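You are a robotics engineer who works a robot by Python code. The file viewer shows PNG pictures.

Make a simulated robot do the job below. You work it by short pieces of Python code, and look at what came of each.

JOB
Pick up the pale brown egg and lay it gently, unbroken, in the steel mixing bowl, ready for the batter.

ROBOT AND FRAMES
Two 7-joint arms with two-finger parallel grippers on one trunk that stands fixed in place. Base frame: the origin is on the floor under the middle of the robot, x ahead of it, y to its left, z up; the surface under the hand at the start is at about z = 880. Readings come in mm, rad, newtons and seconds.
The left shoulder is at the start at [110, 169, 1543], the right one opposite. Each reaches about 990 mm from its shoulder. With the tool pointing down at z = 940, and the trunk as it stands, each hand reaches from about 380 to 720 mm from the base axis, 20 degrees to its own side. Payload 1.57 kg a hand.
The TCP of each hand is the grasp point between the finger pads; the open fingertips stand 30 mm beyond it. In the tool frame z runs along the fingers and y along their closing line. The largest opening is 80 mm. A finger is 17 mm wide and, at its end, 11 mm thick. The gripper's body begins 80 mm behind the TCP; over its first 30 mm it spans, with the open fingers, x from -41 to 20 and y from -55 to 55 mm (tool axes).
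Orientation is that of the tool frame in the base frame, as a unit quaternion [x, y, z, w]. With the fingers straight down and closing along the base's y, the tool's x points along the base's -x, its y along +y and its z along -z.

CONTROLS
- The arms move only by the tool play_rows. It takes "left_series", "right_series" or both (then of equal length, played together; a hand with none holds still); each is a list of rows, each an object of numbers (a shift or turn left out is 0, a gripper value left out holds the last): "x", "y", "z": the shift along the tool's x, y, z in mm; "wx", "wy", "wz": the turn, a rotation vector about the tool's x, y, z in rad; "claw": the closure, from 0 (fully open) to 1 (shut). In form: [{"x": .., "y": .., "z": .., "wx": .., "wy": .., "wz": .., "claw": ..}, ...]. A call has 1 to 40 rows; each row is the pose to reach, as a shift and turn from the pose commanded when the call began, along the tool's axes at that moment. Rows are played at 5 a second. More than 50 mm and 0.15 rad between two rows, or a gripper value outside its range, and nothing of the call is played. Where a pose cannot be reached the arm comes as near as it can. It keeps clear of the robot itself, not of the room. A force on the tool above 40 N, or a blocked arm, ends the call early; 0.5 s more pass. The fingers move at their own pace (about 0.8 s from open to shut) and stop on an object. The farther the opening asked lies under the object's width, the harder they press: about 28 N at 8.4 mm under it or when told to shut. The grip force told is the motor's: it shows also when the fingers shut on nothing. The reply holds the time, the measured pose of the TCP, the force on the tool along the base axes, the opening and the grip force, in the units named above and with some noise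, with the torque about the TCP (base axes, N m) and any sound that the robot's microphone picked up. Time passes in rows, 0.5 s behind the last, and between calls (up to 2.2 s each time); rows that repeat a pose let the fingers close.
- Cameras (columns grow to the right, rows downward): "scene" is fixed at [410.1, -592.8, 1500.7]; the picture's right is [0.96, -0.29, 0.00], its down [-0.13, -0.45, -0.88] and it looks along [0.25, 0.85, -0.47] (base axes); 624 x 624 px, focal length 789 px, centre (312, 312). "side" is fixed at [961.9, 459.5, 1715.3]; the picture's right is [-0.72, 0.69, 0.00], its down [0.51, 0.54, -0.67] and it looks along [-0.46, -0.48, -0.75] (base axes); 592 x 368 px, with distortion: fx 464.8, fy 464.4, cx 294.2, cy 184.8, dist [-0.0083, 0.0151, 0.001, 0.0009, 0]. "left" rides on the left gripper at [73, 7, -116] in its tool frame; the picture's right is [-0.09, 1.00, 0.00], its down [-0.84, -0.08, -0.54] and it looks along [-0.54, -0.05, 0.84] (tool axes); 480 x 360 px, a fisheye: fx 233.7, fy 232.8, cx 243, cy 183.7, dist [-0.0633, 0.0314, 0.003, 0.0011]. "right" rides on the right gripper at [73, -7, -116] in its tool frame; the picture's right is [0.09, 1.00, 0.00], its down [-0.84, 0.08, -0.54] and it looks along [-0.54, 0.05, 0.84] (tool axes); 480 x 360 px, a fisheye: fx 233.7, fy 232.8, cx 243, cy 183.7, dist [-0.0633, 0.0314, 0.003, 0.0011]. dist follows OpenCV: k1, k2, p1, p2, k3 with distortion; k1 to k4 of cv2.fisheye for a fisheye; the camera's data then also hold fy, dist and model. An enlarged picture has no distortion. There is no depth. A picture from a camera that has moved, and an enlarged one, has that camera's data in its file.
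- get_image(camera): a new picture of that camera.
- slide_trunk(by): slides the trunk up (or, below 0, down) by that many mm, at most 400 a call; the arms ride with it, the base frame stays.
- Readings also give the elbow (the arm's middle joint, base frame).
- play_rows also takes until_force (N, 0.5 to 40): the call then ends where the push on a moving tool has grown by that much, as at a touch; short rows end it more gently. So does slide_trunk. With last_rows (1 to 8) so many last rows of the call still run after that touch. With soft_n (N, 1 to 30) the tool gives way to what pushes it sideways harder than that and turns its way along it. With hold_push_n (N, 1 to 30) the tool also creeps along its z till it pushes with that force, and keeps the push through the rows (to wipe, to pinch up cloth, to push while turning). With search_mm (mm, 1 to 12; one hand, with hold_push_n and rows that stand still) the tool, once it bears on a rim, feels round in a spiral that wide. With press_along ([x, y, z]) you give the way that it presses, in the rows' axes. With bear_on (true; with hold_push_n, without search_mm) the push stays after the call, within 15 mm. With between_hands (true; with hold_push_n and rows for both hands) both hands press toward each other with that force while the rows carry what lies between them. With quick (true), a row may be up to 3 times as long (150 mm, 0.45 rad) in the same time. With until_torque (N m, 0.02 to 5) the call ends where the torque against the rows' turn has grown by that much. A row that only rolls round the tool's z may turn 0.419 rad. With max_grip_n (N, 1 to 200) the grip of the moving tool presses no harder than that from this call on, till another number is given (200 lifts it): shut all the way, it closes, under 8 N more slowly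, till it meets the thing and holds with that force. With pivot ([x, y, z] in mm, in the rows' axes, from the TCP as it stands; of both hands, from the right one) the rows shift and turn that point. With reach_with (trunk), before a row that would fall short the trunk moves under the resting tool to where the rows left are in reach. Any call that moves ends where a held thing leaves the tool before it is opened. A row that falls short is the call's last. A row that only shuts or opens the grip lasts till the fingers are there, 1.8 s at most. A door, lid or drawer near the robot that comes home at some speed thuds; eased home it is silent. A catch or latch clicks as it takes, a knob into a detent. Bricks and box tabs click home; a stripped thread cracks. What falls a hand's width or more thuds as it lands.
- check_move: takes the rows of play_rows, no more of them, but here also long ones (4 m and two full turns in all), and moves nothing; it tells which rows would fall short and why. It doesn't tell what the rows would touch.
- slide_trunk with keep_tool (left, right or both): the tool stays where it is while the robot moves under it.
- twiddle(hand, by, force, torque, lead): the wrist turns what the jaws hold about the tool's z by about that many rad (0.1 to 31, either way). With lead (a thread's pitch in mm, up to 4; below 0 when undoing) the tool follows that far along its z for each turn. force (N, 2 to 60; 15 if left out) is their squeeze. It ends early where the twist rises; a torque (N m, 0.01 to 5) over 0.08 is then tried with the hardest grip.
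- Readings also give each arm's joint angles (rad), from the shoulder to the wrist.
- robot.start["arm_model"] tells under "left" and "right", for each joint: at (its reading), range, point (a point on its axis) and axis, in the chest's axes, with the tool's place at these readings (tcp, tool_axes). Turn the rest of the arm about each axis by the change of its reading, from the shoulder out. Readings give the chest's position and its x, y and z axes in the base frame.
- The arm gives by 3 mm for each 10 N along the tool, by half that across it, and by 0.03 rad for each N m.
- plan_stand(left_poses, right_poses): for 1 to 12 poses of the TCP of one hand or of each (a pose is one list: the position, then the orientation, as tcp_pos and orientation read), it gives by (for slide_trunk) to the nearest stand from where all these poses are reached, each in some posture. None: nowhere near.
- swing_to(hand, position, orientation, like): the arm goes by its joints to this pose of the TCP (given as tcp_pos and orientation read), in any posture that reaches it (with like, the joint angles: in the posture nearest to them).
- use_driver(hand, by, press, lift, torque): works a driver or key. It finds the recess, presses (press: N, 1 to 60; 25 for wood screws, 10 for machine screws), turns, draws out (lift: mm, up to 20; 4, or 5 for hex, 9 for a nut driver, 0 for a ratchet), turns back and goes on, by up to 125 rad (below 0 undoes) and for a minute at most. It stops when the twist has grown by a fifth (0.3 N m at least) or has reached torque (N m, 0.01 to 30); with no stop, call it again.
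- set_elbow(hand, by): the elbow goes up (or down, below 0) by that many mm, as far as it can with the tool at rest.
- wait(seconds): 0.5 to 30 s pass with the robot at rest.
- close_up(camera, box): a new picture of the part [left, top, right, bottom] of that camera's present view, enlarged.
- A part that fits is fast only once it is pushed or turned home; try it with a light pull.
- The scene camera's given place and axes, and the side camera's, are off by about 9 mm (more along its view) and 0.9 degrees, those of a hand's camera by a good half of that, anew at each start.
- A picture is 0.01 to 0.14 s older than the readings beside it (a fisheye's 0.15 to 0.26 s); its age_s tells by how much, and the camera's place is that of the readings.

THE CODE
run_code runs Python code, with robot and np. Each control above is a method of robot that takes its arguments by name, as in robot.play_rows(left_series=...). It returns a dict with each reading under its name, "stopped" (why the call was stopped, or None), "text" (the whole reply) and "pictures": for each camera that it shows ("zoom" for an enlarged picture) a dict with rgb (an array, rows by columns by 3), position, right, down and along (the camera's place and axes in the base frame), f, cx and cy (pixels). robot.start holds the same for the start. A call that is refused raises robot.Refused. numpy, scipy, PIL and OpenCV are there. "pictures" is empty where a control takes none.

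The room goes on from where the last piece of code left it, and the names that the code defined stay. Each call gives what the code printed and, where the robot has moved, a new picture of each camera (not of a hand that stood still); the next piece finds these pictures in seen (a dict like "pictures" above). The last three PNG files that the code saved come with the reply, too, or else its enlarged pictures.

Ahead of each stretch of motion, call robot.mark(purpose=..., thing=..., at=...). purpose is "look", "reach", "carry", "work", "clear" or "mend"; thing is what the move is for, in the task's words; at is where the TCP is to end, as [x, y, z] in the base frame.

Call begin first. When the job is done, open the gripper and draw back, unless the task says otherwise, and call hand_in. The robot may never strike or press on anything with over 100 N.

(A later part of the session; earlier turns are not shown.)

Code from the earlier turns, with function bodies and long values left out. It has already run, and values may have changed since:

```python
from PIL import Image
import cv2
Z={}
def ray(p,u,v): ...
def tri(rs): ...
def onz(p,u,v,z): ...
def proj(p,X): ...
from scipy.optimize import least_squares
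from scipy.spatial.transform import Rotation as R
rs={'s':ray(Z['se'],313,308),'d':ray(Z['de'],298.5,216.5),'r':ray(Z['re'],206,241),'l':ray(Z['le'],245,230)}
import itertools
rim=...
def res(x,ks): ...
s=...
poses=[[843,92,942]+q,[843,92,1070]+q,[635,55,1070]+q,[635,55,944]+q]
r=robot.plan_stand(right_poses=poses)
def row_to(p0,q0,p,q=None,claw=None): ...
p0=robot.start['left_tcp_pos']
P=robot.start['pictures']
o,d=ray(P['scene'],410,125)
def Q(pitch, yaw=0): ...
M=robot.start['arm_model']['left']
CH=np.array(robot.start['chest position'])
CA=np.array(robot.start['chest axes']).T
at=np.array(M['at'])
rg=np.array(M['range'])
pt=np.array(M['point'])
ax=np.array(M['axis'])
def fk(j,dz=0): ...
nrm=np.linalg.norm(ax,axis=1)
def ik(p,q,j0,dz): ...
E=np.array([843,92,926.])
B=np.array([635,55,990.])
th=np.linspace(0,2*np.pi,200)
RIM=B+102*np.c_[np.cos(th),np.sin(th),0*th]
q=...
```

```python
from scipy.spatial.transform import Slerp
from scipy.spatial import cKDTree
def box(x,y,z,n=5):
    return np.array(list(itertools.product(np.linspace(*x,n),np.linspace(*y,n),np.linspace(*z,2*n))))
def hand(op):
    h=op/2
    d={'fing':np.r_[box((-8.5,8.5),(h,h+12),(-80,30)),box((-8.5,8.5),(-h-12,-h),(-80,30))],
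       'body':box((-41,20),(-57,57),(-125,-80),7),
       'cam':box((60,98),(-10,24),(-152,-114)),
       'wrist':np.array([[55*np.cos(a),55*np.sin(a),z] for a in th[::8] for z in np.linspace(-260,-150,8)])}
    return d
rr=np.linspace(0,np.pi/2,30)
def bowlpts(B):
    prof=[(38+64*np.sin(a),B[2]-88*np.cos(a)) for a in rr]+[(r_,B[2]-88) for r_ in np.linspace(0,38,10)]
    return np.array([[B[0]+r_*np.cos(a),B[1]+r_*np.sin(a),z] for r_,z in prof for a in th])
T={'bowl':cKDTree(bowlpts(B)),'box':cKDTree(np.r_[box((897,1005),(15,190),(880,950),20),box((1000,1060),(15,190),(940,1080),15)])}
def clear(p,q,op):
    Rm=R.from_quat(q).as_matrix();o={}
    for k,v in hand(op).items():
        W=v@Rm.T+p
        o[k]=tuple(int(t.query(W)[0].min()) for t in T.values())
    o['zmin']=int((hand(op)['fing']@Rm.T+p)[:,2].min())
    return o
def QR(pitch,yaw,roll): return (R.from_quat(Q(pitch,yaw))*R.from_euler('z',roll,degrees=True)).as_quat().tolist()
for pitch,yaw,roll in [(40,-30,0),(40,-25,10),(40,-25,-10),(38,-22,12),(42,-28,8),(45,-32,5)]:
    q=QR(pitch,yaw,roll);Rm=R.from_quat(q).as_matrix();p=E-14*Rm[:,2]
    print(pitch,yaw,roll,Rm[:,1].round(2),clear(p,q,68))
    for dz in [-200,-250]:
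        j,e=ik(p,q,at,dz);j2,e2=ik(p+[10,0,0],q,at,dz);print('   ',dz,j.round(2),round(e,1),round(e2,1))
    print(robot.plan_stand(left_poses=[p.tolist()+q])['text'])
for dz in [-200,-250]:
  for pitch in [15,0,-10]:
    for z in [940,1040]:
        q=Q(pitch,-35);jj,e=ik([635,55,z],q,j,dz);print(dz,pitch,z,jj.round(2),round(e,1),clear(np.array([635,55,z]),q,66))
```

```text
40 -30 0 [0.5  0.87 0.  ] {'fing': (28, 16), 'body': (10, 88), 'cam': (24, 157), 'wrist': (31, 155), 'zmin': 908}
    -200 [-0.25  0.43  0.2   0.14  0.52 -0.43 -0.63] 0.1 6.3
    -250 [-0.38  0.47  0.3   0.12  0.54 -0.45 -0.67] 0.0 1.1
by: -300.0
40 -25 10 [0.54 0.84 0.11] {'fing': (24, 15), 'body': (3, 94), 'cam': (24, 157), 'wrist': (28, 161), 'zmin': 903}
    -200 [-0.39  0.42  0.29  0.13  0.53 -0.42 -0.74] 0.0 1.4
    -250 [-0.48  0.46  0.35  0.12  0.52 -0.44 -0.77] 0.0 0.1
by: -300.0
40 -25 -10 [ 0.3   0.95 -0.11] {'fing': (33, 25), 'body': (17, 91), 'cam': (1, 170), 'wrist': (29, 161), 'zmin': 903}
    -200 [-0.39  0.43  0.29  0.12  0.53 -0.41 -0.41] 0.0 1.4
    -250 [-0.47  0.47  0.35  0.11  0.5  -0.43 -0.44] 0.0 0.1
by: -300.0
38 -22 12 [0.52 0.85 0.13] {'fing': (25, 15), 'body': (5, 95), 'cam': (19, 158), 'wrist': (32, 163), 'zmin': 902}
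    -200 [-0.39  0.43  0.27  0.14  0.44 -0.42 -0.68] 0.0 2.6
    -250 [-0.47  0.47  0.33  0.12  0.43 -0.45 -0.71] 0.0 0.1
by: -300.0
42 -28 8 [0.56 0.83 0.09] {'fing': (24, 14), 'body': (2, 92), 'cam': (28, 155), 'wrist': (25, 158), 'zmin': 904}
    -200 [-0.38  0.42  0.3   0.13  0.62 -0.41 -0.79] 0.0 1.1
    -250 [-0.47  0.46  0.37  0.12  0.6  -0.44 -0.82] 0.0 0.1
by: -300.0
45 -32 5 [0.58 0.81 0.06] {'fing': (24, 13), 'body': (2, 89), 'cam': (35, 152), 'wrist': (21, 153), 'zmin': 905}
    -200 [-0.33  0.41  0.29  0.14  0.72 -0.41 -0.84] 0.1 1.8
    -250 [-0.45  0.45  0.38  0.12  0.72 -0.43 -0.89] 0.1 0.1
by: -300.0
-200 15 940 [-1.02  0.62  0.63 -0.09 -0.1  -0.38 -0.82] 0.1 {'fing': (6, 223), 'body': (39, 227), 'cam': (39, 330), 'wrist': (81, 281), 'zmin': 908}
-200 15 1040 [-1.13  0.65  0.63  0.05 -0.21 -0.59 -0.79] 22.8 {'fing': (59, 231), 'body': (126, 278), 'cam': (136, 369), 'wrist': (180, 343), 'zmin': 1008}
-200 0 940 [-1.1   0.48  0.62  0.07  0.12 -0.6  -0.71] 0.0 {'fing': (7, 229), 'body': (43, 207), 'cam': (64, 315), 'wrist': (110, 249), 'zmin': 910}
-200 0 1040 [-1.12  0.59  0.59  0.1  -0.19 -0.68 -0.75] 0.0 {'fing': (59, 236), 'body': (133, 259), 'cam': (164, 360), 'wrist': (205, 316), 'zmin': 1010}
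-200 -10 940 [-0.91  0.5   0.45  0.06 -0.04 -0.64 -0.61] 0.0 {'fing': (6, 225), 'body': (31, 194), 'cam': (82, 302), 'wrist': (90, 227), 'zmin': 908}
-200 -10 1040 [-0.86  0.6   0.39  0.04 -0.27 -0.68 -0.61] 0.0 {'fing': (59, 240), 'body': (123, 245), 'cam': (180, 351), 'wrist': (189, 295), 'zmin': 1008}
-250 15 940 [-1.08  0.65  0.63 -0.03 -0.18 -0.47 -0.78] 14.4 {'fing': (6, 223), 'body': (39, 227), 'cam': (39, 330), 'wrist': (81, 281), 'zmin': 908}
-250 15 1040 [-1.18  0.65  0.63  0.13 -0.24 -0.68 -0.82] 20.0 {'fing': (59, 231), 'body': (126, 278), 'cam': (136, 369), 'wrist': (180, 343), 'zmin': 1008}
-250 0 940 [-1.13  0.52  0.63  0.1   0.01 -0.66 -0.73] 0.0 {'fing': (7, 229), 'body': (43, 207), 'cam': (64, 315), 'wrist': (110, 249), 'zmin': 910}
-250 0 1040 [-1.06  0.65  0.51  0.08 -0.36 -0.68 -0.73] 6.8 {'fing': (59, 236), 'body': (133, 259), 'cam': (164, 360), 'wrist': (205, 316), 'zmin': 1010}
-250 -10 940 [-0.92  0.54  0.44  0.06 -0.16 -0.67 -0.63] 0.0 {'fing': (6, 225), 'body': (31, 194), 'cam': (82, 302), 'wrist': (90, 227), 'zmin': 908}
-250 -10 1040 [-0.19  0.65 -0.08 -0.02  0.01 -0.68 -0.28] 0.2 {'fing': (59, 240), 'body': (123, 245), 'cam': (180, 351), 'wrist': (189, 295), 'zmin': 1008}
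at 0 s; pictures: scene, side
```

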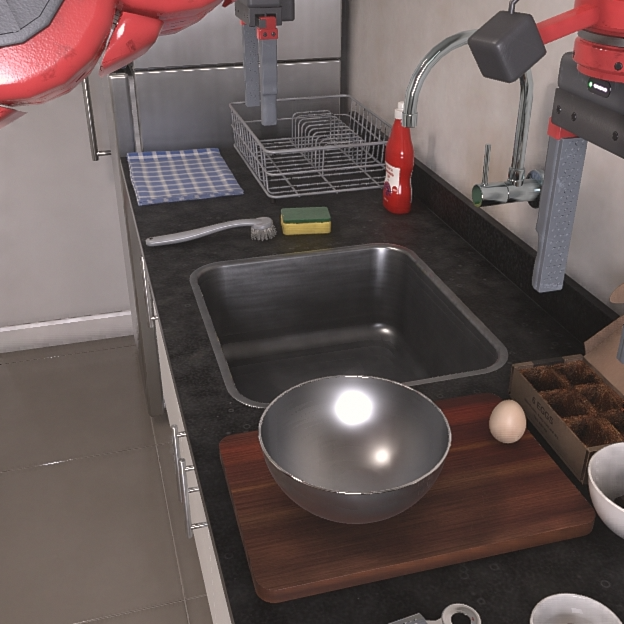

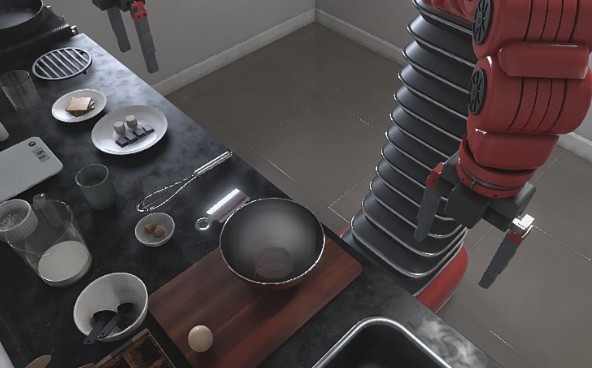

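```python
for pitch in [35,40,45,50,55]:
  for yaw in [-30,-35,-40,-45]:
    best=None
    for roll in [0,-5,-10]:
        q=QR(pitch,yaw,roll);Rm=R.from_quat(q).as_matrix();p=E-16*Rm[:,2]
        c=clear(p,q,66)
        m=min(c[k][0] for k in ['fing','body','cam','wrist'])
        if roll==0: es=[round(float(ik(p+[8,0,0],q,at,dz)[1]),1) for dz in (-200,-250,-300)];s=f'{pitch} {yaw} short(+8) {es} '
        s+=f'| roll {roll}: bowl {m} box {c["fing"][1]} zmin {c["zmin"]} '
    print(s)
print('flipped')
def hand2(op):
    d=hand(op);d['body']=np.r_[box((-20,20),(-57,57),(-125,-80),7),box((-41,-20),(-22,22),(-125,-80),7)];return d
for pitch in [30,35]:
  for yaw in [0,-10,-20]:
    q=QR(pitch,yaw,180);Rm=R.from_quat(q).as_matrix();p=E-16*Rm[:,2]
    print(pitch,yaw,{k:int(T['bowl'].query(v@Rm.T+p)[0].min()) for k,v in hand2(66).items()},[round(float(ik(p+[8,0,0],Q(pitch,yaw),at,dz)[1]),1) for dz in (-200,-250,-300)])
```

```text
35 -30 short(+8) [12.2, 7.9, 7.3] | roll 0: bowl 17 box 18 zmin 909 | roll -5: bowl 15 box 21 zmin 907 | roll -10: bowl 7 box 23 zmin 905 
35 -35 short(+8) [17.0, 12.7, 12.0] | roll 0: bowl 18 box 16 zmin 909 | roll -5: bowl 21 box 18 zmin 907 | roll -10: bowl 21 box 20 zmin 905 
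35 -40 short(+8) [22.5, 18.2, 17.4] | roll 0: bowl 20 box 13 zmin 909 | roll -5: bowl 22 box 16 zmin 907 | roll -10: bowl 25 box 18 zmin 905 
35 -45 short(+8) [28.4, 24.1, 23.2] | roll 0: bowl 24 box 11 zmin 909 | roll -5: bowl 25 box 13 zmin 907 | roll -10: bowl 27 box 15 zmin 905 
40 -30 short(+8) [3.7, 0.2, 0.1] | roll 0: bowl 10 box 18 zmin 909 | roll -5: bowl 13 box 20 zmin 907 | roll -10: bowl 7 box 22 zmin 904 
40 -35 short(+8) [9.5, 4.3, 2.9] | roll 0: bowl 12 box 15 zmin 909 | roll -5: bowl 14 box 17 zmin 907 | roll -10: bowl 17 box 20 zmin 904 
40 -40 short(+8) [16.0, 10.8, 9.2] | roll 0: bowl 15 box 13 zmin 909 | roll -5: bowl 17 box 15 zmin 907 | roll -10: bowl 19 box 17 zmin 904 
40 -45 short(+8) [22.9, 17.7, 16.1] | roll 0: bowl 20 box 11 zmin 909 | roll -5: bowl 21 box 12 zmin 907 | roll -10: bowl 22 box 15 zmin 904 
45 -30 short(+8) [0.1, 0.0, 0.0] | roll 0: bowl 2 box 17 zmin 910 | roll -5: bowl 5 box 19 zmin 907 | roll -10: bowl 9 box 22 zmin 904 
45 -35 short(+8) [3.3, 0.1, 0.1] | roll 0: bowl 6 box 15 zmin 910 | roll -5: bowl 8 box 17 zmin 907 | roll -10: bowl 11 box 19 zmin 904 
45 -40 short(+8) [10.7, 4.4, 1.9] | roll 0: bowl 11 box 12 zmin 910 | roll -5: bowl 12 box 14 zmin 907 | roll -10: bowl 14 box 17 zmin 904 
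45 -45 short(+8) [18.6, 12.4, 9.8] | roll 0: bowl 17 box 11 zmin 910 | roll -5: bowl 17 box 12 zmin 907 | roll -10: bowl 18 box 14 zmin 904 
50 -30 short(+8) [0.1, 0.1, 0.1] | roll 0: bowl 1 box 17 zmin 910 | roll -5: bowl 1 box 19 zmin 907 | roll -10: bowl 1 box 21 zmin 904 
50 -35 short(+8) [0.1, 0.1, 0.1] | roll 0: bowl 0 box 15 zmin 910 | roll -5: bowl 2 box 17 zmin 907 | roll -10: bowl 4 box 18 zmin 904 
50 -40 short(+8) [6.9, 0.2, 0.1] | roll 0: bowl 6 box 12 zmin 910 | roll -5: bowl 7 box 14 zmin 907 | roll -10: bowl 8 box 16 zmin 904 
50 -45 short(+8) [15.6, 8.2, 4.5] | roll 0: bowl 14 box 11 zmin 910 | roll -5: bowl 14 box 12 zmin 907 | roll -10: bowl 14 box 13 zmin 904 
55 -30 short(+8) [0.1, 0.1, 0.1] | roll 0: bowl 0 box 17 zmin 911 | roll -5: bowl 1 box 19 zmin 907 | roll -10: bowl 0 box 20 zmin 904 
55 -35 short(+8) [0.1, 0.1, 0.1] | roll 0: bowl 1 box 15 zmin 911 | roll -5: bowl 0 box 16 zmin 907 | roll -10: bowl 0 box 18 zmin 904 
55 -40 short(+8) [4.7, 0.1, 0.1] | roll 0: bowl 3 box 12 zmin 911 | roll -5: bowl 3 box 14 zmin 907 | roll -10: bowl 3 box 15 zmin 904 
55 -45 short(+8) [14.1, 5.4, 0.6] | roll 0: bowl 14 box 11 zmin 911 | roll -5: bowl 12 box 12 zmin 907 | roll -10: bowl 12 box 13 zmin 904 
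flipped
30 0 {'fing': 52, 'body': 19, 'cam': 122, 'wrist': 53} [12.7, 9.3, 9.6]
30 -10 {'fing': 46, 'body': 20, 'cam': 119, 'wrist': 52} [12.5, 9.1, 9.3]
30 -20 {'fing': 41, 'body': 25, 'cam': 116, 'wrist': 53} [15.5, 12.1, 12.2]
35 0 {'fing': 45, 'body': 10, 'cam': 111, 'wrist': 44} [1.2, 0.1, 0.1]
35 -10 {'fing': 38, 'body': 11, 'cam': 109, 'wrist': 40} [0.9, 0.1, 0.1]
35 -20 {'fing': 34, 'body': 17, 'cam': 107, 'wrist': 41} [4.7, 0.7, 0.5]
at 0 s; pictures: none, as the robot has not moved
```

```python
q0=[0,1,0,0]
for pitch,yaw,roll in [(33,-33,-2),(35,-35,-3),(36,-33,-2),(38,-35,-3),(38,-40,-3)]:
    q=QR(pitch,yaw,roll);Rm=R.from_quat(q).as_matrix();p=E-16*Rm[:,2]
    print(pitch,yaw,roll,p.round())
    for dz in [0,200,240]:
        u=np.array([0,0,dz])
        print('   ',dz,robot.check_move(left_series=[row_to(p0,q0,p-90*Rm[:,2]+u,q),row_to(p0,q0,p+u,q),row_to(p0,q0,p+u+[8,0,0],q),row_to(p0,q0,p+u+[16,0,0],q)])['text'])
```

```text
33 -33 -2 [836.  97. 939.]
    0 left hand would fall short: row 2, 3, 4 (row 2: the arm can't take that pose from this posture; short by 63.0 mm and 0.0 rad; no clear posture reaches the last pose from here; with reach_with the robot looks for a place from which the rows are in reach)
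    200 left hand would fall short: row 4 (row 4: the arm can't take that pose from this posture; short by 8.0 mm and 0.0 rad; no clear posture reaches the last pose from here; it does with the tool turned by [0.192, -0.105, 0.14] rad about the base axes; with reach_with the robot looks for a place from which the rows are in reach)
    240 left hand would fall short: row 4 (row 4: the arm can't take that pose from this posture; short by 5.0 mm and 0.0 rad; no clear posture reaches the last pose from here; it does with the tool turned by [0.192, -0.105, 0.14] rad about the base axes; with reach_with the robot looks for a place from which the rows are in reach)
35 -35 -3 [835.  97. 939.]
    0 left hand would fall short: row 2, 3, 4 (row 2: the arm can't take that pose from this posture; short by 61.0 mm and 0.0 rad; no clear posture reaches the last pose from here; with reach_with the robot looks for a place from which the rows are in reach)
    200 left hand would fall short: row 4 (row 4: the arm can't take that pose from this posture; short by 5.0 mm and 0.0 rad; no clear posture reaches the last pose from here; it does with the tool turned by [0.175, -0.105, 0.157] rad about the base axes; with reach_with the robot looks for a place from which the rows are in reach)
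    240 every row is in reach
36 -33 -2 [835.  97. 939.]
    0 left hand would fall short: row 2, 3, 4 (row 2: the arm can't take that pose from this posture; short by 53.0 mm and 0.0 rad; the last pose is in reach with the trunk moved by -200.0 mm; with reach_with the robot looks for a place from which the rows are in reach)
    200 every row is in reach
    240 every row is in reach
38 -35 -3 [835.  98. 939.]
    0 left hand would fall short: row 1, 2, 3, 4 (row 1: joint 3, 6 at its end (1 is at the shoulder); short by 304.0 mm and 0.663 rad; the last pose is in reach with the trunk moved by -200.0 mm; with reach_with the robot looks for a place from which the rows are in reach)
    200 every row is in reach
    240 every row is in reach
38 -40 -3 [835.  98. 939.]
    0 left hand would fall short: row 2, 3, 4 (row 2: the arm can't take that pose from this posture; short by 68.0 mm and 0.0 rad; no clear posture reaches the last pose from here; with reach_with the robot looks for a place from which the rows are in reach)
    200 left hand would fall short: row 4 (row 4: the arm can't take that pose from this posture; short by 6.0 mm and 0.0 rad; no clear posture reaches the last pose from here; it does with the tool turned by [0.175, -0.122, 0.157] rad about the base axes; with reach_with the robot looks for a place from which the rows are in reach)
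    240 every row is in reach
at 0 s; pictures: scene, side
```

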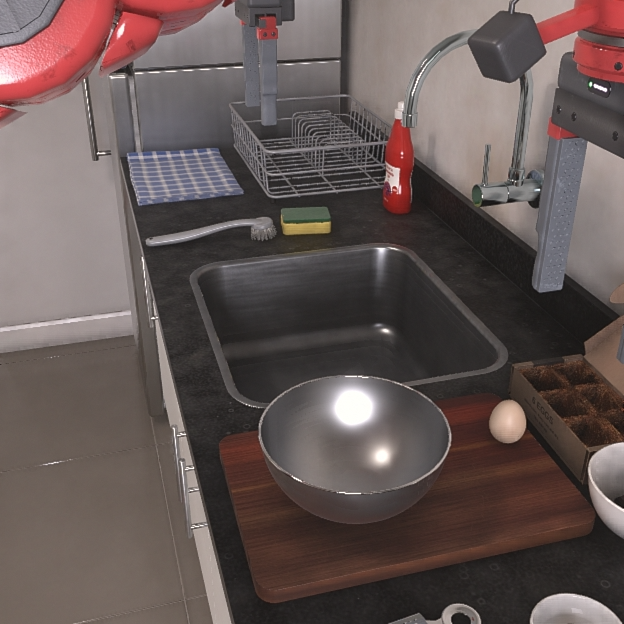

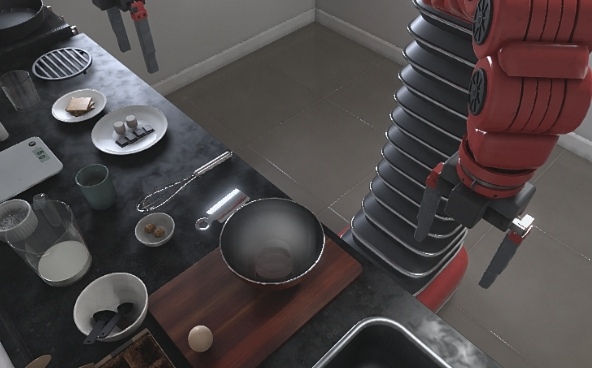

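```python
qg=QR(35,-35,-3);Rg=R.from_quat(qg).as_matrix();pg=E-16*Rg[:,2];pre=pg-85*Rg[:,2]
def bez(P,t):
    P=[np.array(a,float) for a in P]
    while len(P)>1:P=[(1-t)*a+t*b for a,b in zip(P,P[1:])]
    return P[0]
def path(P,qa,qb,n):
    S=Slerp([0,1],R.from_quat([qa,qb]));o=[]
    for i in range(1,n+1):
        t=i/n;t=t*t*(3-2*t);o.append((bez(P,t),S(min(t,1)).as_quat()))
    return o
DZ=210;u=np.array([0,0,DZ]);ps=np.array(p0)-u
A=path([ps,[710,250,1075],pre-45*Rg[:,2],pre],q0,qg,14)
for p,q in A[3::2]+[A[-1]]:print(p.round(),clear(p,q,70))
for pb,yb in [(0,-35),(-8,-35),(-15,-35)]:
    qb=QR(pb,yb,-3)
    C=path([pg,pg+[-15,5,120],[700,65,1050],[635,55,1035]],qg,qb,14)
    rows=[row_to(ps,q0,p,q) for p,q in A]+[row_to(ps,q0,pg,qg)]+[row_to(ps,q0,p,q) for p,q in C]+[row_to(ps,q0,[635,55,z],qb) for z in (990,942,1040)]
    print(pb,robot.check_move(left_series=rows)['text'])
```

```text
[ 667.  298. 1064.] {'fing': (105, 247), 'body': (177, 291), 'cam': (232, 391), 'wrist': (243, 344), 'zmin': 1031}
[ 712.  237. 1059.] {'fing': (62, 197), 'body': (150, 260), 'cam': (189, 344), 'wrist': (217, 306), 'zmin': 1025}
[ 751.  181. 1047.] {'fing': (39, 135), 'body': (127, 221), 'cam': (143, 294), 'wrist': (185, 275), 'zmin': 1012}
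[ 778.  145. 1029.] {'fing': (34, 96), 'body': (103, 190), 'cam': (103, 253), 'wrist': (151, 253), 'zmin': 996}
[ 792.  129. 1015.] {'fing': (36, 74), 'body': (83, 171), 'cam': (78, 227), 'wrist': (126, 239), 'zmin': 983}
[ 796.  125. 1009.] {'fing': (35, 67), 'body': (74, 163), 'cam': (70, 218), 'wrist': (116, 231), 'zmin': 977}
[ 796.  125. 1009.] {'fing': (35, 67), 'body': (74, 163), 'cam': (70, 218), 'wrist': (116, 231), 'zmin': 977}
0 every row is in reach
-8 every row is in reach
-15 every row is in reach
at 0 s; pictures: scene, side
```

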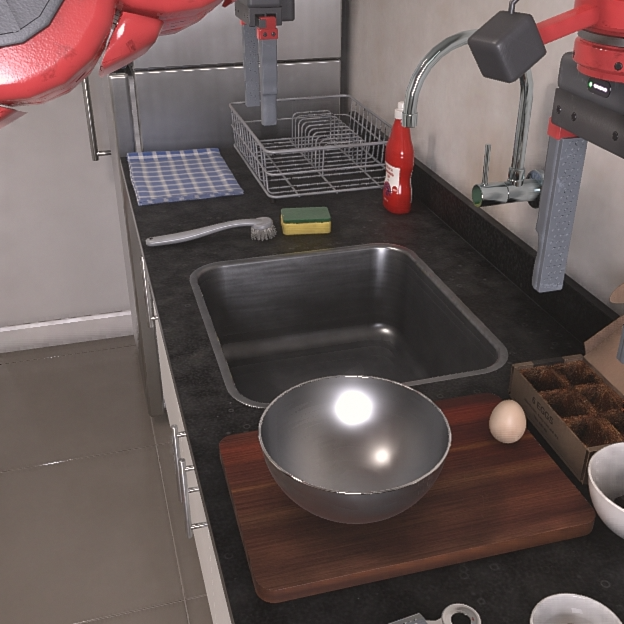

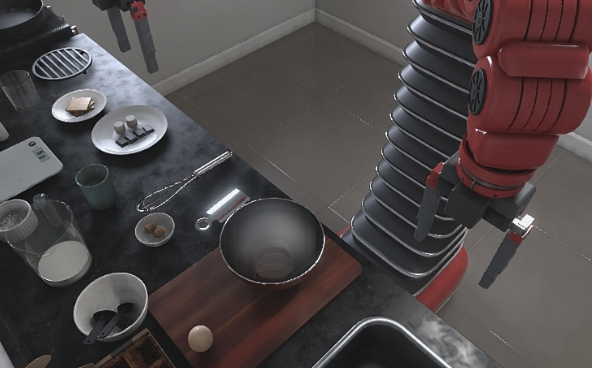

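```python
robot.mark(purpose='reach',thing='pale brown egg',at=pre.round().tolist())
r=robot.slide_trunk(by=-DZ);print(r['text'])
assert r['stopped'] is None
L1=robot.get_image(camera='left')['pictures']['left']
ps=np.array(r['left_tcp_pos']);qs=list(r['left_orientation'])
A=path([ps,[712,250,1075],pre-45*Rg[:,2]+[4,4,0],pre],qs,qg,14)
rows=[row_to(ps,qs,p,q,claw=0.15) for p,q in A]
c=robot.check_move(left_series=rows)['text'];print(c)
if 'every row' in c:
    r=robot.play_rows(left_series=rows);print(r['text'])
print(pre,qg)
```

```text
time: 3.0
left_tcp_pos: [610.1, 365.0, 1061.1]
left_orientation: [0.0, 1.0, 0.0, 0.0]
left_wrist_force: [-0.2, -0.2, -0.4]
left_torque: [-0.06, -0.01, 0.02]
left_opening: 80.1
left_grip_force: 0.1
left_joint angles: [-0.51, 0.63, 0.55, 0.094, -0.326, -0.691, -0.733]
left_elbow: [465.6, 241.4, 1281.8]
right_tcp_pos: [672.3, -236.2, 1088.9]
right_orientation: [0.0, 1.0, 0.001, -0.001]
right_wrist_force: [0.0, 0.1, 0.9]
right_torque: [0.02, -0.02, -0.02]
right_opening: 80.2
right_grip_force: 0.1
right_joint angles: [0.761, 0.649, -0.398, 0.065, 0.305, -0.691, 0.152]
right_elbow: [482.4, -265.2, 1306.6]
trunk travel left (down, up): [-647.0, 243.0]
chest position: [4.3, -0.9, 1247.1]
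chest axes: [[1.0, 0.0, -0.0033], [0.0, 1.0, 0.0001], [0.0033, -0.0001, 1.0]]
every row is in reach
time: 6.9
left_tcp_pos: [795.4, 126.3, 1009.3]
left_orientation: [0.262, 0.918, -0.097, 0.283]
left_wrist_force: [-0.3, 1.1, -0.5]
left_torque: [-0.04, 0.0, 0.03]
left_opening: 68.0
left_grip_force: 0.0
left_joint angles: [-0.675, 0.525, 0.522, 0.075, 0.492, -0.503, -0.864]
left_elbow: [485.7, 156.7, 1196.1]
right_tcp_pos: [673.7, -235.4, 1087.4]
right_orientation: [0.0, 1.0, 0.001, -0.001]
right_wrist_force: [-0.1, -0.3, -0.1]
right_torque: [0.0, -0.01, -0.01]
right_opening: 80.2
right_grip_force: 0.0
right_joint angles: [0.759, 0.651, -0.398, 0.061, 0.311, -0.689, 0.15]
right_elbow: [477.4, -264.6, 1306.9]
left joints allow a turn about the tool's z of: [2.443, -4.014]
trunk travel left (down, up): [-647.0, 243.0]
chest position: [4.5, -1.4, 1247.0]
chest axes: [[1.0, 0.0, -0.0035], [0.0, 1.0, 0.0005], [0.0035, -0.0005, 1.0]]
[ 795.54552265  125.22798276 1008.73435647] [0.2628800185020925, 0.9167715735213628, -0.09790023217916999, 0.2843229192217341]
at 7 s; pictures: scene, right, left, side
```

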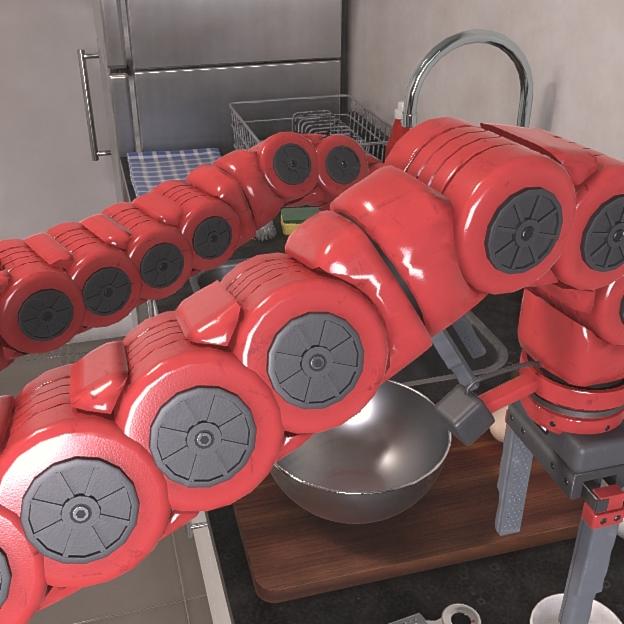

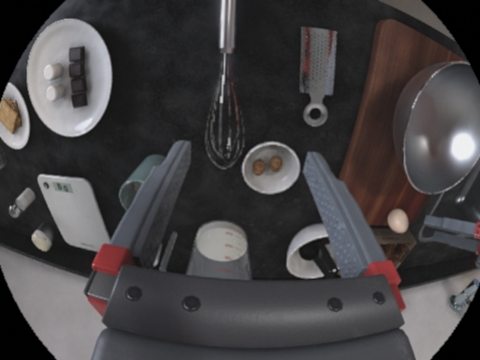

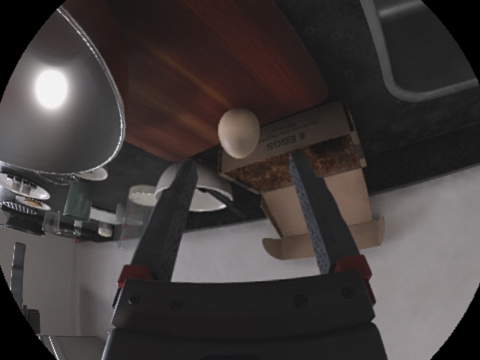

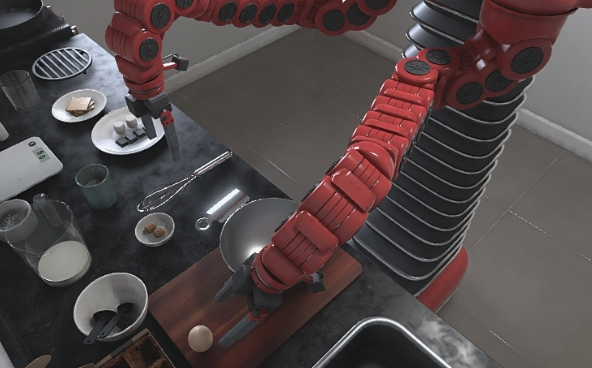

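```python
S2=dict(seen);r2=r
def cu(k,cam,b,g=1.0):
    Z[k]=robot.close_up(camera=cam,box=b)['pictures']['zoom']
    Image.fromarray((255*(Z[k]['rgb']/255.)**g).astype(np.uint8)).save(k+'.png')
    print(k,{a:b for a,b in Z[k].items() if a!='rgb'})
cu('l2','left',[170,65,320,215],0.7)
cu('r2','right',[370,180,470,280],0.7)
cu('d2','side',[160,268,300,368],0.7)
```

```text
l2 {'position': array([ 693.4,  200.3, 1061. ]), 'right': array([0.6004, 0.7994, 0.0217]), 'down': array([ 0.2918, -0.2443,  0.9248]), 'along': array([ 0.7446, -0.5489, -0.38  ]), 'f': 639.0, 'cx': 232.7, 'cy': 385.8, 'age_s': 0.16}
r2 {'position': array([ 601.1, -242.8, 1202.7]), 'right': array([-0.0945,  0.9955,  0.0028]), 'down': array([0.8375, 0.0779, 0.5408]), 'along': array([ 0.5381,  0.0534, -0.8411]), 'f': 431.4, 'cx': -266.2, 'cy': 86.6, 'age_s': 0.221}
d2 {'position': array([ 961.9,  459.5, 1715.3]), 'right': array([-0.7242,  0.6896,  0.    ]), 'down': array([ 0.514 ,  0.5399, -0.6666]), 'along': array([-0.4596, -0.4828, -0.7454]), 'f': 1732.1, 'cx': 535.6, 'cy': -310.3, 'age_s': 0.042}
at 7 s; pictures: l2.png, r2.png, d2.png
```

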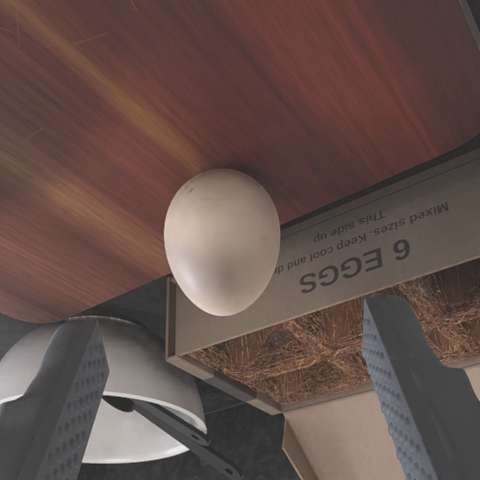

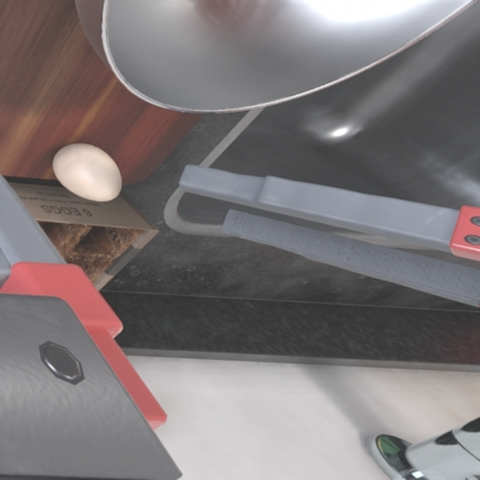

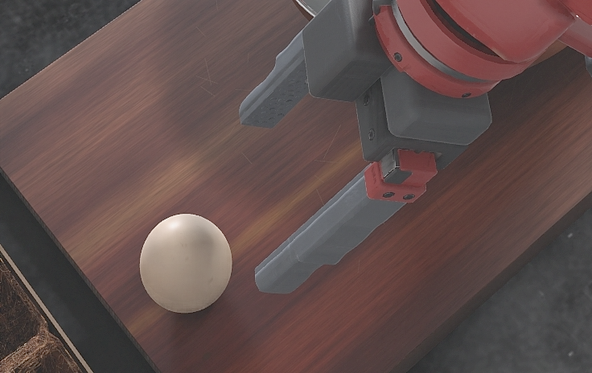

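```python
pc=np.array(r2['left_tcp_pos']);Rc=R.from_quat(r2['left_orientation']).as_matrix()
print(tri([ray(Z['l2'],222,242),ray(Z['r2'],87,172),ray(Z['d2'],186,263),rs['l'],rs['r']]))
for k in ['l2','r2','d2']:
    im=cv2.resize((255*(Z[k]['rgb']/255.)**0.65).astype(np.uint8),None,fx=2,fy=2,interpolation=cv2.INTER_CUBIC)
    for sg in (1,-1):
        c=np.array([[8.5,34*sg,30],[-8.5,34*sg,30],[-8.5,45*sg,30],[8.5,45*sg,30]])
        uv=proj(Z[k],c@Rc.T+pc);print(k,sg,uv.round(1).tolist())
        cv2.polylines(im,[np.int32(uv*2)],True,(0,255,0),1)
        uv2=proj(Z[k],(c-[0,0,60])@Rc.T+pc)
        for a,b in zip(uv[:2],uv2[:2]):cv2.line(im,tuple(np.int32(a*2)),tuple(np.int32(b*2)),(0,255,255),1)
    e=proj(Z[k],E)[0];print('egg',e);cv2.circle(im,tuple(np.int32(e*2)),3,(255,0,0),-1)
    Image.fromarray(im).save(k+'o.png')
```

```text
(array([841.00945236,  92.13488433, 926.28982777]), [6.1, 2.6, 6.0, 1.6, 3.5])
l2 1 [[373.3, 278.6], [371.6, 339.9], [414.9, 336.4], [419.1, 274.7]]
l2 -1 [[97.3, 302.3], [110.8, 361.0], [69.7, 364.3], [53.9, 306.0]]
egg [233.60704631 228.34401567]
r2 1 [[218.4, 210.5], [210.6, 230.7], [216.2, 236.2], [224.0, 216.1]]
r2 -1 [[181.0, 172.3], [172.3, 193.9], [165.5, 187.4], [174.4, 165.5]]
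egg [ 84.62713336 176.13993301]
d2 1 [[279.9, 259.5], [245.5, 256.8], [247.7, 281.2], [282.5, 283.7]]
d2 -1 [[265.2, 119.5], [232.4, 115.3], [230.4, 93.8], [262.9, 98.3]]
egg [182.34658589 252.59690561]
at 7 s; pictures: l2o.png, r2o.png, d2o.png
```

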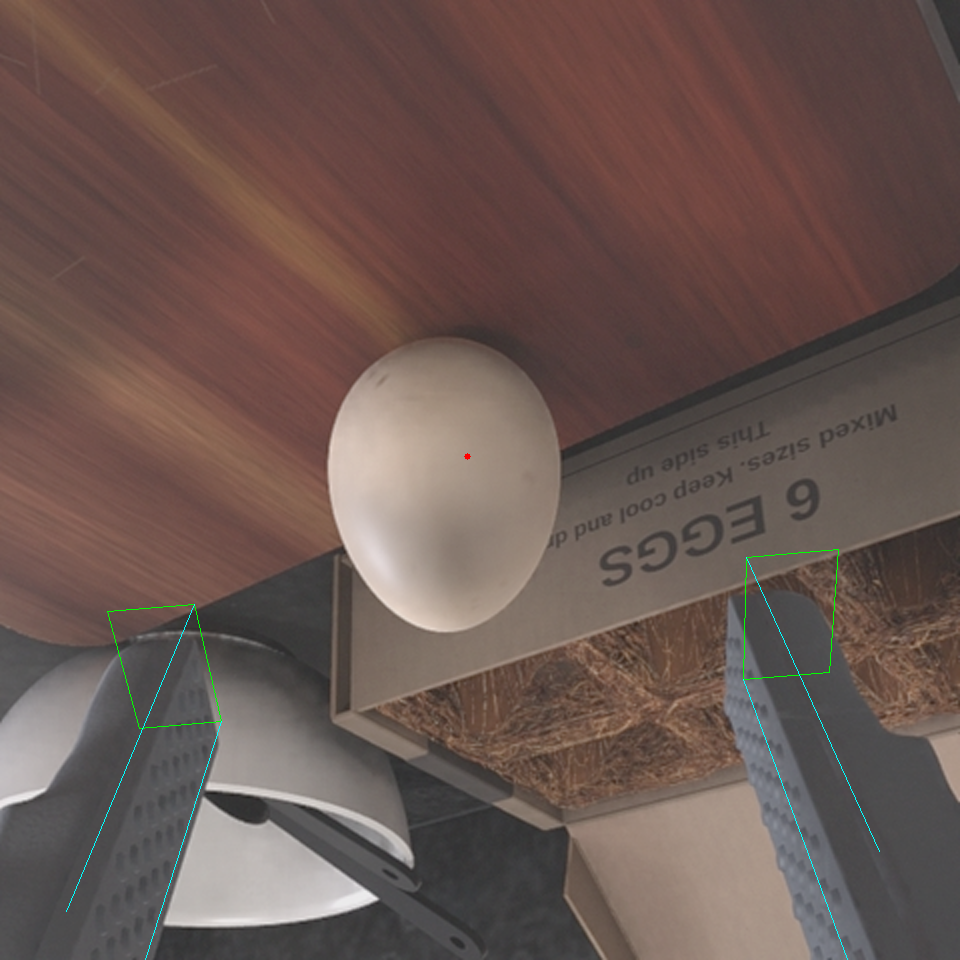

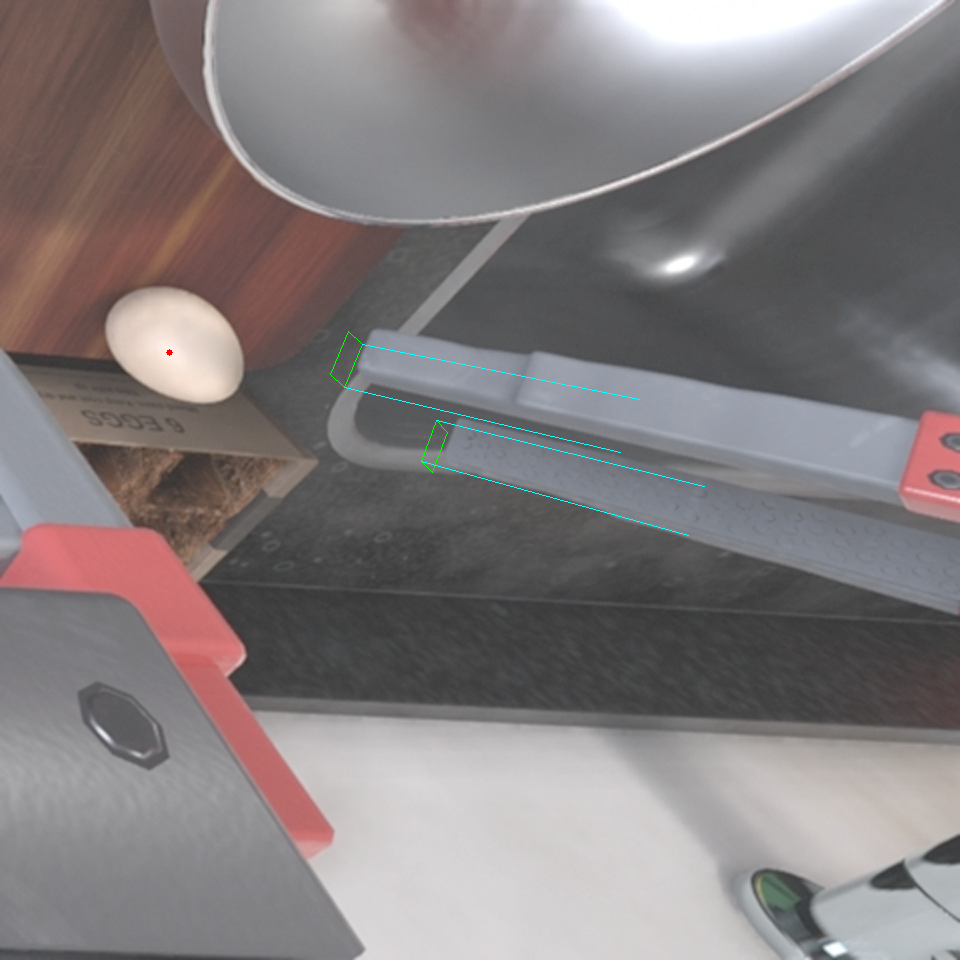

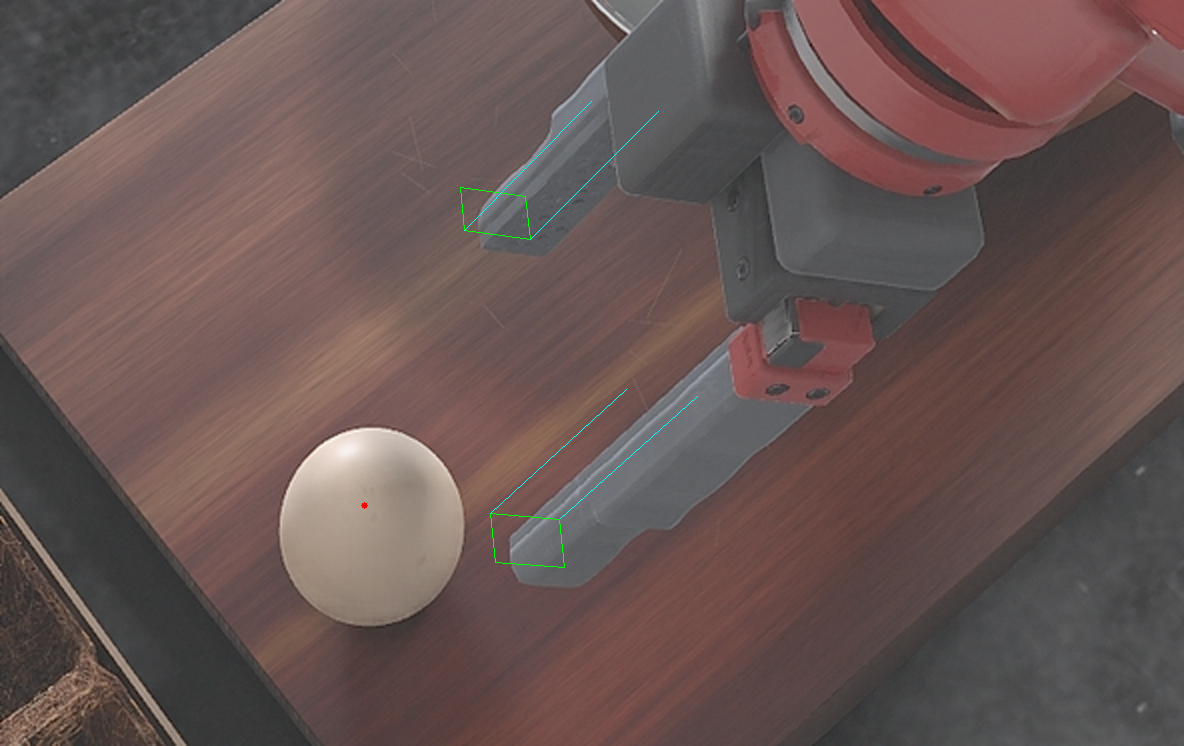

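```python
def outline(k,c,rad):
    im=Z[k]['rgb'].astype(float);g=cv2.GaussianBlur(im[...,1],(0,0),0.8)
    from scipy.ndimage import map_coordinates
    o=[]
    for a in np.linspace(0,2*np.pi,48,endpoint=False):
        s=np.arange(rad*0.6,rad*1.4,0.25);v=map_coordinates(g,[c[1]+s*np.sin(a),c[0]+s*np.cos(a)],order=1)
        d=v[:-6]-v[6:];i=d.argmax()
        if d[i]>6:o.append((c[0]+s[i+3]*np.cos(a)+.5,c[1]+s[i+3]*np.sin(a)+.5))
    return np.array(o)
OL={'se':outline('se',(313,308),108),'de':outline('de',(298,216),68),'re':outline('re',(206,241),43),'l2':outline('l2',(222,242),66),'r2':outline('r2',(87,172),31)}
o=outline('le',(245,230),45);OL['le']=o[(o[:,0]<245)|(o[:,1]<198)]
cam={'s':0,'d':1,'r':2,'l':3}
def adj(k,x):
    p=dict(Z[k]);c=x[6*cam[k[0]]:6*cam[k[0]]+6]
    A_=np.c_[p['right'],p['down'],p['along']]
    p['position']=p['position']+A_@c[:3];A2=A_@R.from_rotvec(c[3:]/1000).as_matrix()
    p['right'],p['down'],p['along']=A2.T;return p
def pin(p,X):
    X=np.atleast_2d(X)-p['position'];z=X@p['along']
    return np.c_[p['cx']+p['f']*(X@p['right'])/z,p['cy']+p['f']*(X@p['down'])/z],z
def rays(p,uv):
    uv=np.array(uv,float);d=np.outer((uv[:,0]-p['cx'])/p['f'],p['right'])+np.outer((uv[:,1]-p['cy'])/p['f'],p['down'])+p['along']
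    return d/np.linalg.norm(d,axis=1)[:,None]
tips=[('l2',(1,1),(730,597)),('l2',(-1,1),(726,706)),('l2',(1,-1),(197,640)),('l2',(-1,-1),(218,743)),
('r2',(1,1),(459,421)),('r2',(-1,1),(444,463)),('d2',(-1,1),(510,540)),('d2',(-1,-1),(481,248)),('d2',(1,-1),(545,256))]
rim['r2']=[(101,25),(110,67),(150,103),(205,113),(270,106),(350,79),(430,33)]
tt=np.linspace(-1,1,81)
def eggd(p,uv,e):
    d=rays(p,uv);s0=(e[:3]-p['position'])@d.T
    X=p['position']+d[:,None]*(s0[:,None]+15*tt[None])[...,None]-e[:3]
    rr_=np.hypot(X[...,0],X[...,1])/(e[3]*(1-e[5]*X[...,2]/e[4]))
    return (np.sqrt(rr_**2+(X[...,2]/e[4])**2).min(1)-1)*24
def F(x):
    r=[x[:24]/np.array(([6,6,9]+[10]*3)*2+([3.5,3.5,5]+[6]*3)*2)]
    e=x[24:30];b=x[30:34];t=x[34:37]
    r.append((t-[8.3,34,30])/[.4,.6,1.5])
    sh=x[37:].reshape(-1,3);r.append(sh.ravel()/1.2)
    def A_(k):
        p=adj(k,x)
        i={'l2':0,'r2':1,'le':2,'lb':2,'re':3,'rb':3}.get(k)
        if i is not None:p['position']=p['position']+sh[i]
        return p
    for k,uv in OL.items():r.append(eggd(A_(k),uv,e)/0.7)
    for k,uv in rim.items():
        p=A_(k);d=rays(p,uv);X=p['position']+d*((b[2]-p['position'][2])/d[:,2])[:,None]
        r.append((np.hypot(X[:,0]-b[0],X[:,1]-b[1])-b[3])/1.5)
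    for k,sg,uv in tips:
        p=A_(k);w,z=pin(p,pc+sh[0]+Rc@(t*[sg[0],sg[1],1]));r.append((w[0]-np.array(uv)/2)*z/p['f']/0.7)
    return np.concatenate(r)
x0=np.r_[np.zeros(24),E,21.5,28,.1,635,55,990,101,8.3,34,30,np.zeros(12)]
s=least_squares(F,x0,loss='soft_l1');X=s.x
np.set_printoptions(suppress=True,precision=2)
print(X[:24].reshape(4,6));print('egg',X[24:30],'bowl',X[30:34],'tip',X[34:37],X[37:]);print(np.std(s.fun),np.median(abs(s.fun)),s.fun[-18:])
print('sd',np.sqrt(np.diag(np.linalg.inv(s.jac.T@s.jac)))[24:34])
print('egg in tool',Rc.T@(X[24:27]-pc))
print('box corner',tri([ray(adj('re',X),336,351),ray(adj('r2',X),159,231),ray(adj('se',X),338,0)]))
print('box corner2',tri([ray(adj('l2',X),166,360),ray(adj('le',X),136,329),ray(adj('de',X),12,160)]))
```

```text
[[ -5.43  -0.08   4.9  -11.52 -11.8   -0.71]
 [ -4.08   0.54  -4.63   7.93   3.13   2.47]
 [ -2.88   0.67   2.08  -5.45  -2.43  -4.03]
 [  0.73  -2.5   -9.9    2.49   2.41  -3.42]]
egg [842.53  88.77 924.85  21.21  28.06   0.16] bowl [632.76  50.02 987.15 101.41] tip [ 8.22 34.95 29.46] [-0.55  0.41 -0.01  0.44 -0.75  0.26  0.36 -0.21  0.06 -0.27  0.41 -0.32]
0.3319027455108004 0.10708431728280209 [-0.11 -0.04  0.16  0.22 -0.38 -0.03  0.23  0.56  0.43 -0.34  0.08 -1.76
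 -0.24 -0.17 -0.15  0.47 -0.52  0.5 ]
sd [1.45 1.3  1.82 0.12 0.21 0.02 1.34 1.45 1.8  0.48]
egg in tool [ -0.97  -3.92 103.66]
box corner (array([906.2 , 195.45, 927.62]), [0.6, 0.6, 0.2])
box corner2 (array([901.  ,   7.67, 926.28]), [0.8, 1.0, 0.4])
at 7 s; pictures: none, as the robot has not moved
```

```python
E=np.array([842.5,88.8,922.]);B=X[30:33].copy();T['bowl']=cKDTree(bowlpts(B))
T['box']=cKDTree(np.r_[box((901,1015),(7,196),(880,928),20),box((1000,1060),(7,196),(925,1080),15)])
pg=E-16*Rg[:,2];print(pg,clear(pg,qg,70))
A=path([pre,pg-45*Rg[:,2],pg],qg,qg,9)
rows=[row_to(pre,qg,p,q) for p,q in A]
c=robot.check_move(left_series=rows)['text'];print(c)
if 'every row' in c:
    robot.mark(purpose='reach',thing='pale brown egg',at=pg.round().tolist())
    r=robot.play_rows(left_series=rows);print(r['text']);r3=r
    cu('l3','left',[165,100,325,260],0.65)
    cu('r3','right',[365,165,455,255],0.7)
    cu('d3','side',[160,268,300,368],0.7)
```

```text
[834.98  94.06 935.11] {'fing': (37, 21), 'body': (21, 101), 'cam': (35, 162), 'wrist': (49, 167), 'zmin': 904}
every row is in reach
time: 9.1
left_tcp_pos: [834.9, 95.2, 936.2]
left_orientation: [0.262, 0.918, -0.098, 0.282]
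left_wrist_force: [0.4, -0.2, 0.0]
left_torque: [0.03, -0.01, -0.01]
left_opening: 68.0
left_grip_force: 0.0
left_joint angles: [-0.365, 0.529, 0.271, -0.005, 0.452, -0.382, -0.836]
left_elbow: [521.9, 156.6, 1175.6]
right_tcp_pos: [673.8, -235.4, 1087.4]
right_orientation: [0.0, 1.0, 0.001, -0.001]
right_wrist_force: [-0.1, -0.3, -0.9]
right_torque: [0.04, 0.01, -0.01]
right_opening: 80.2
right_grip_force: 0.1
right_joint angles: [0.761, 0.651, -0.398, 0.061, 0.311, -0.689, 0.15]
right_elbow: [480.1, -264.9, 1304.2]
left joints allow a turn about the tool's z of: [2.443, -3.84]
trunk travel left (down, up): [-647.0, 243.0]
chest position: [4.8, -1.4, 1247.0]
chest axes: [[1.0, -0.0001, -0.0037], [0.0001, 1.0, 0.0005], [0.0037, -0.0005, 1.0]]
l3 {'position': array([731. , 170.4, 988.9]), 'right': array([0.6 , 0.8 , 0.02]), 'down': array([ 0.29, -0.24,  0.92]), 'along': array([ 0.75, -0.55, -0.38]), 'f': 630.9, 'cx': 233.4, 'cy': 252.1, 'age_s': 0.182}
r3 {'position': array([ 601.2, -242.8, 1202.7]), 'right': array([-0.09,  1.  ,  0.  ]), 'down': array([0.84, 0.08, 0.54]), 'along': array([ 0.54,  0.05, -0.84]), 'f': 571.0, 'cx': -335.6, 'cy': 136.6, 'age_s': 0.21}
d3 {'position': array([ 961.9,  459.5, 1715.3]), 'right': array([-0.72,  0.69,  0.  ]), 'down': array([ 0.51,  0.54, -0.67]), 'along': array([-0.46, -0.48, -0.75]), 'f': 1732.1, 'cx': 535.6, 'cy': -310.3, 'age_s': 0.031}
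at 9 s; pictures: scene, left, side, l3.png, r3.png, d3.png
```

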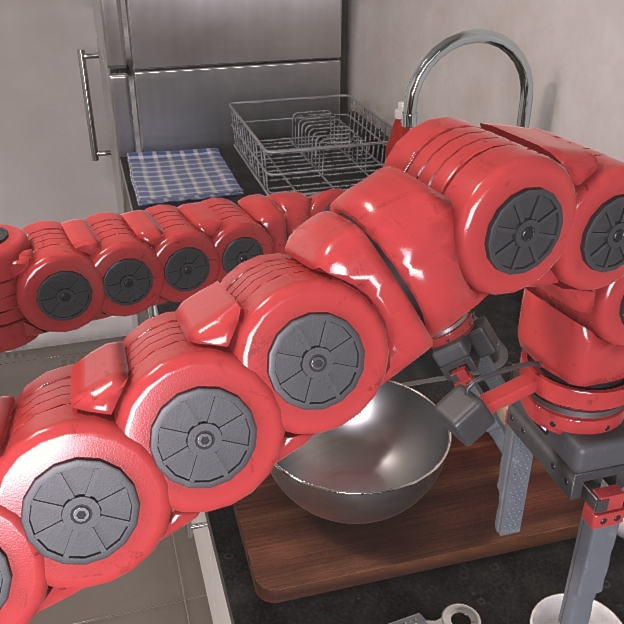

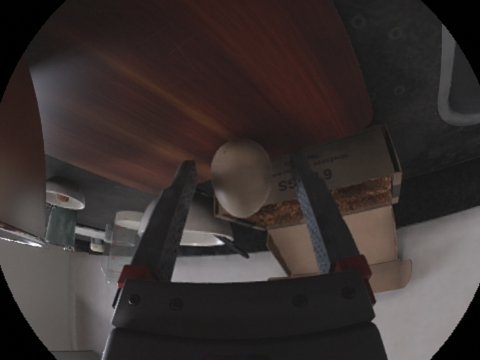

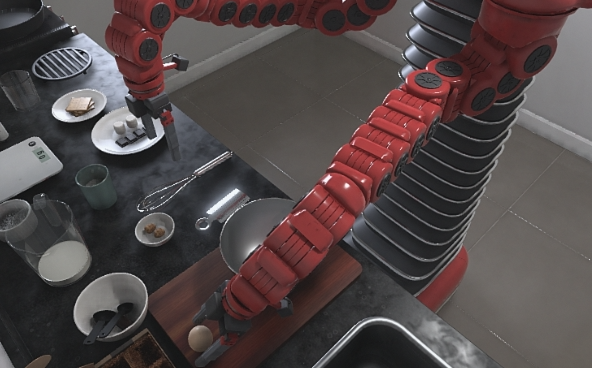

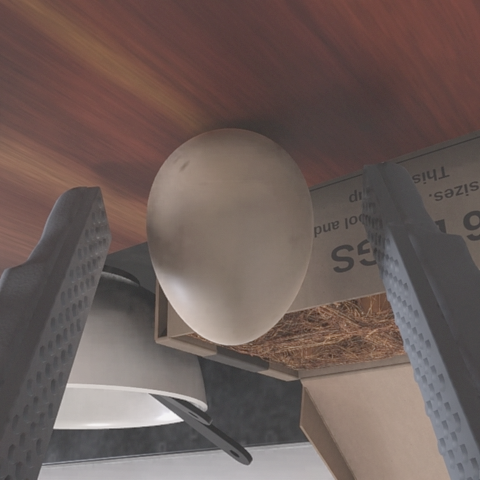

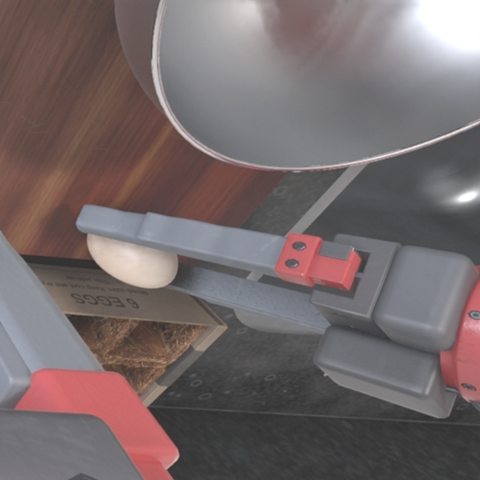

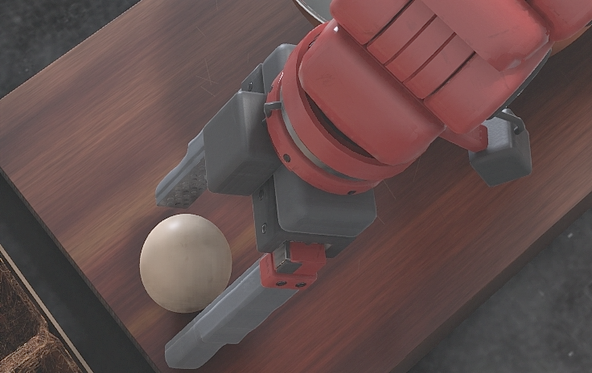

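```python
p3=np.array(r3['left_tcp_pos']);R3=R.from_quat(r3['left_orientation']).as_matrix()
ol=np.array([(147,217),(155,178),(180,144),(228,128),(275,143),(303,177),(314,217),(306,270),(280,320),(233,346),(185,322),(156,272)])
p=adj('l3',X)
s3=least_squares(lambda c:eggd(p,ol,np.r_[c,X[27:30]]),X[24:27]);print(s3.x,s3.fun.std())
print('widest in tool',R3.T@(s3.x-[0,0,3.5]-p3), R3.T@(E-p3))
for sg in [(1,1),(-1,1),(1,-1),(-1,-1)]:print(pin(p,p3+R3@(X[34:37]*[sg[0],sg[1],1]))[0])
```

```text
[841.81  89.65 924.78] 0.18646752706586373
widest in tool [ 1.26 -0.5  17.3 ] [ 0.   -0.87 17.31]
[[361.03 167.72]]
[[359.84 221.31]]
[[101.02 188.81]]
[[112.69 240.38]]
at 9 s; pictures: none, as the robot has not moved
```

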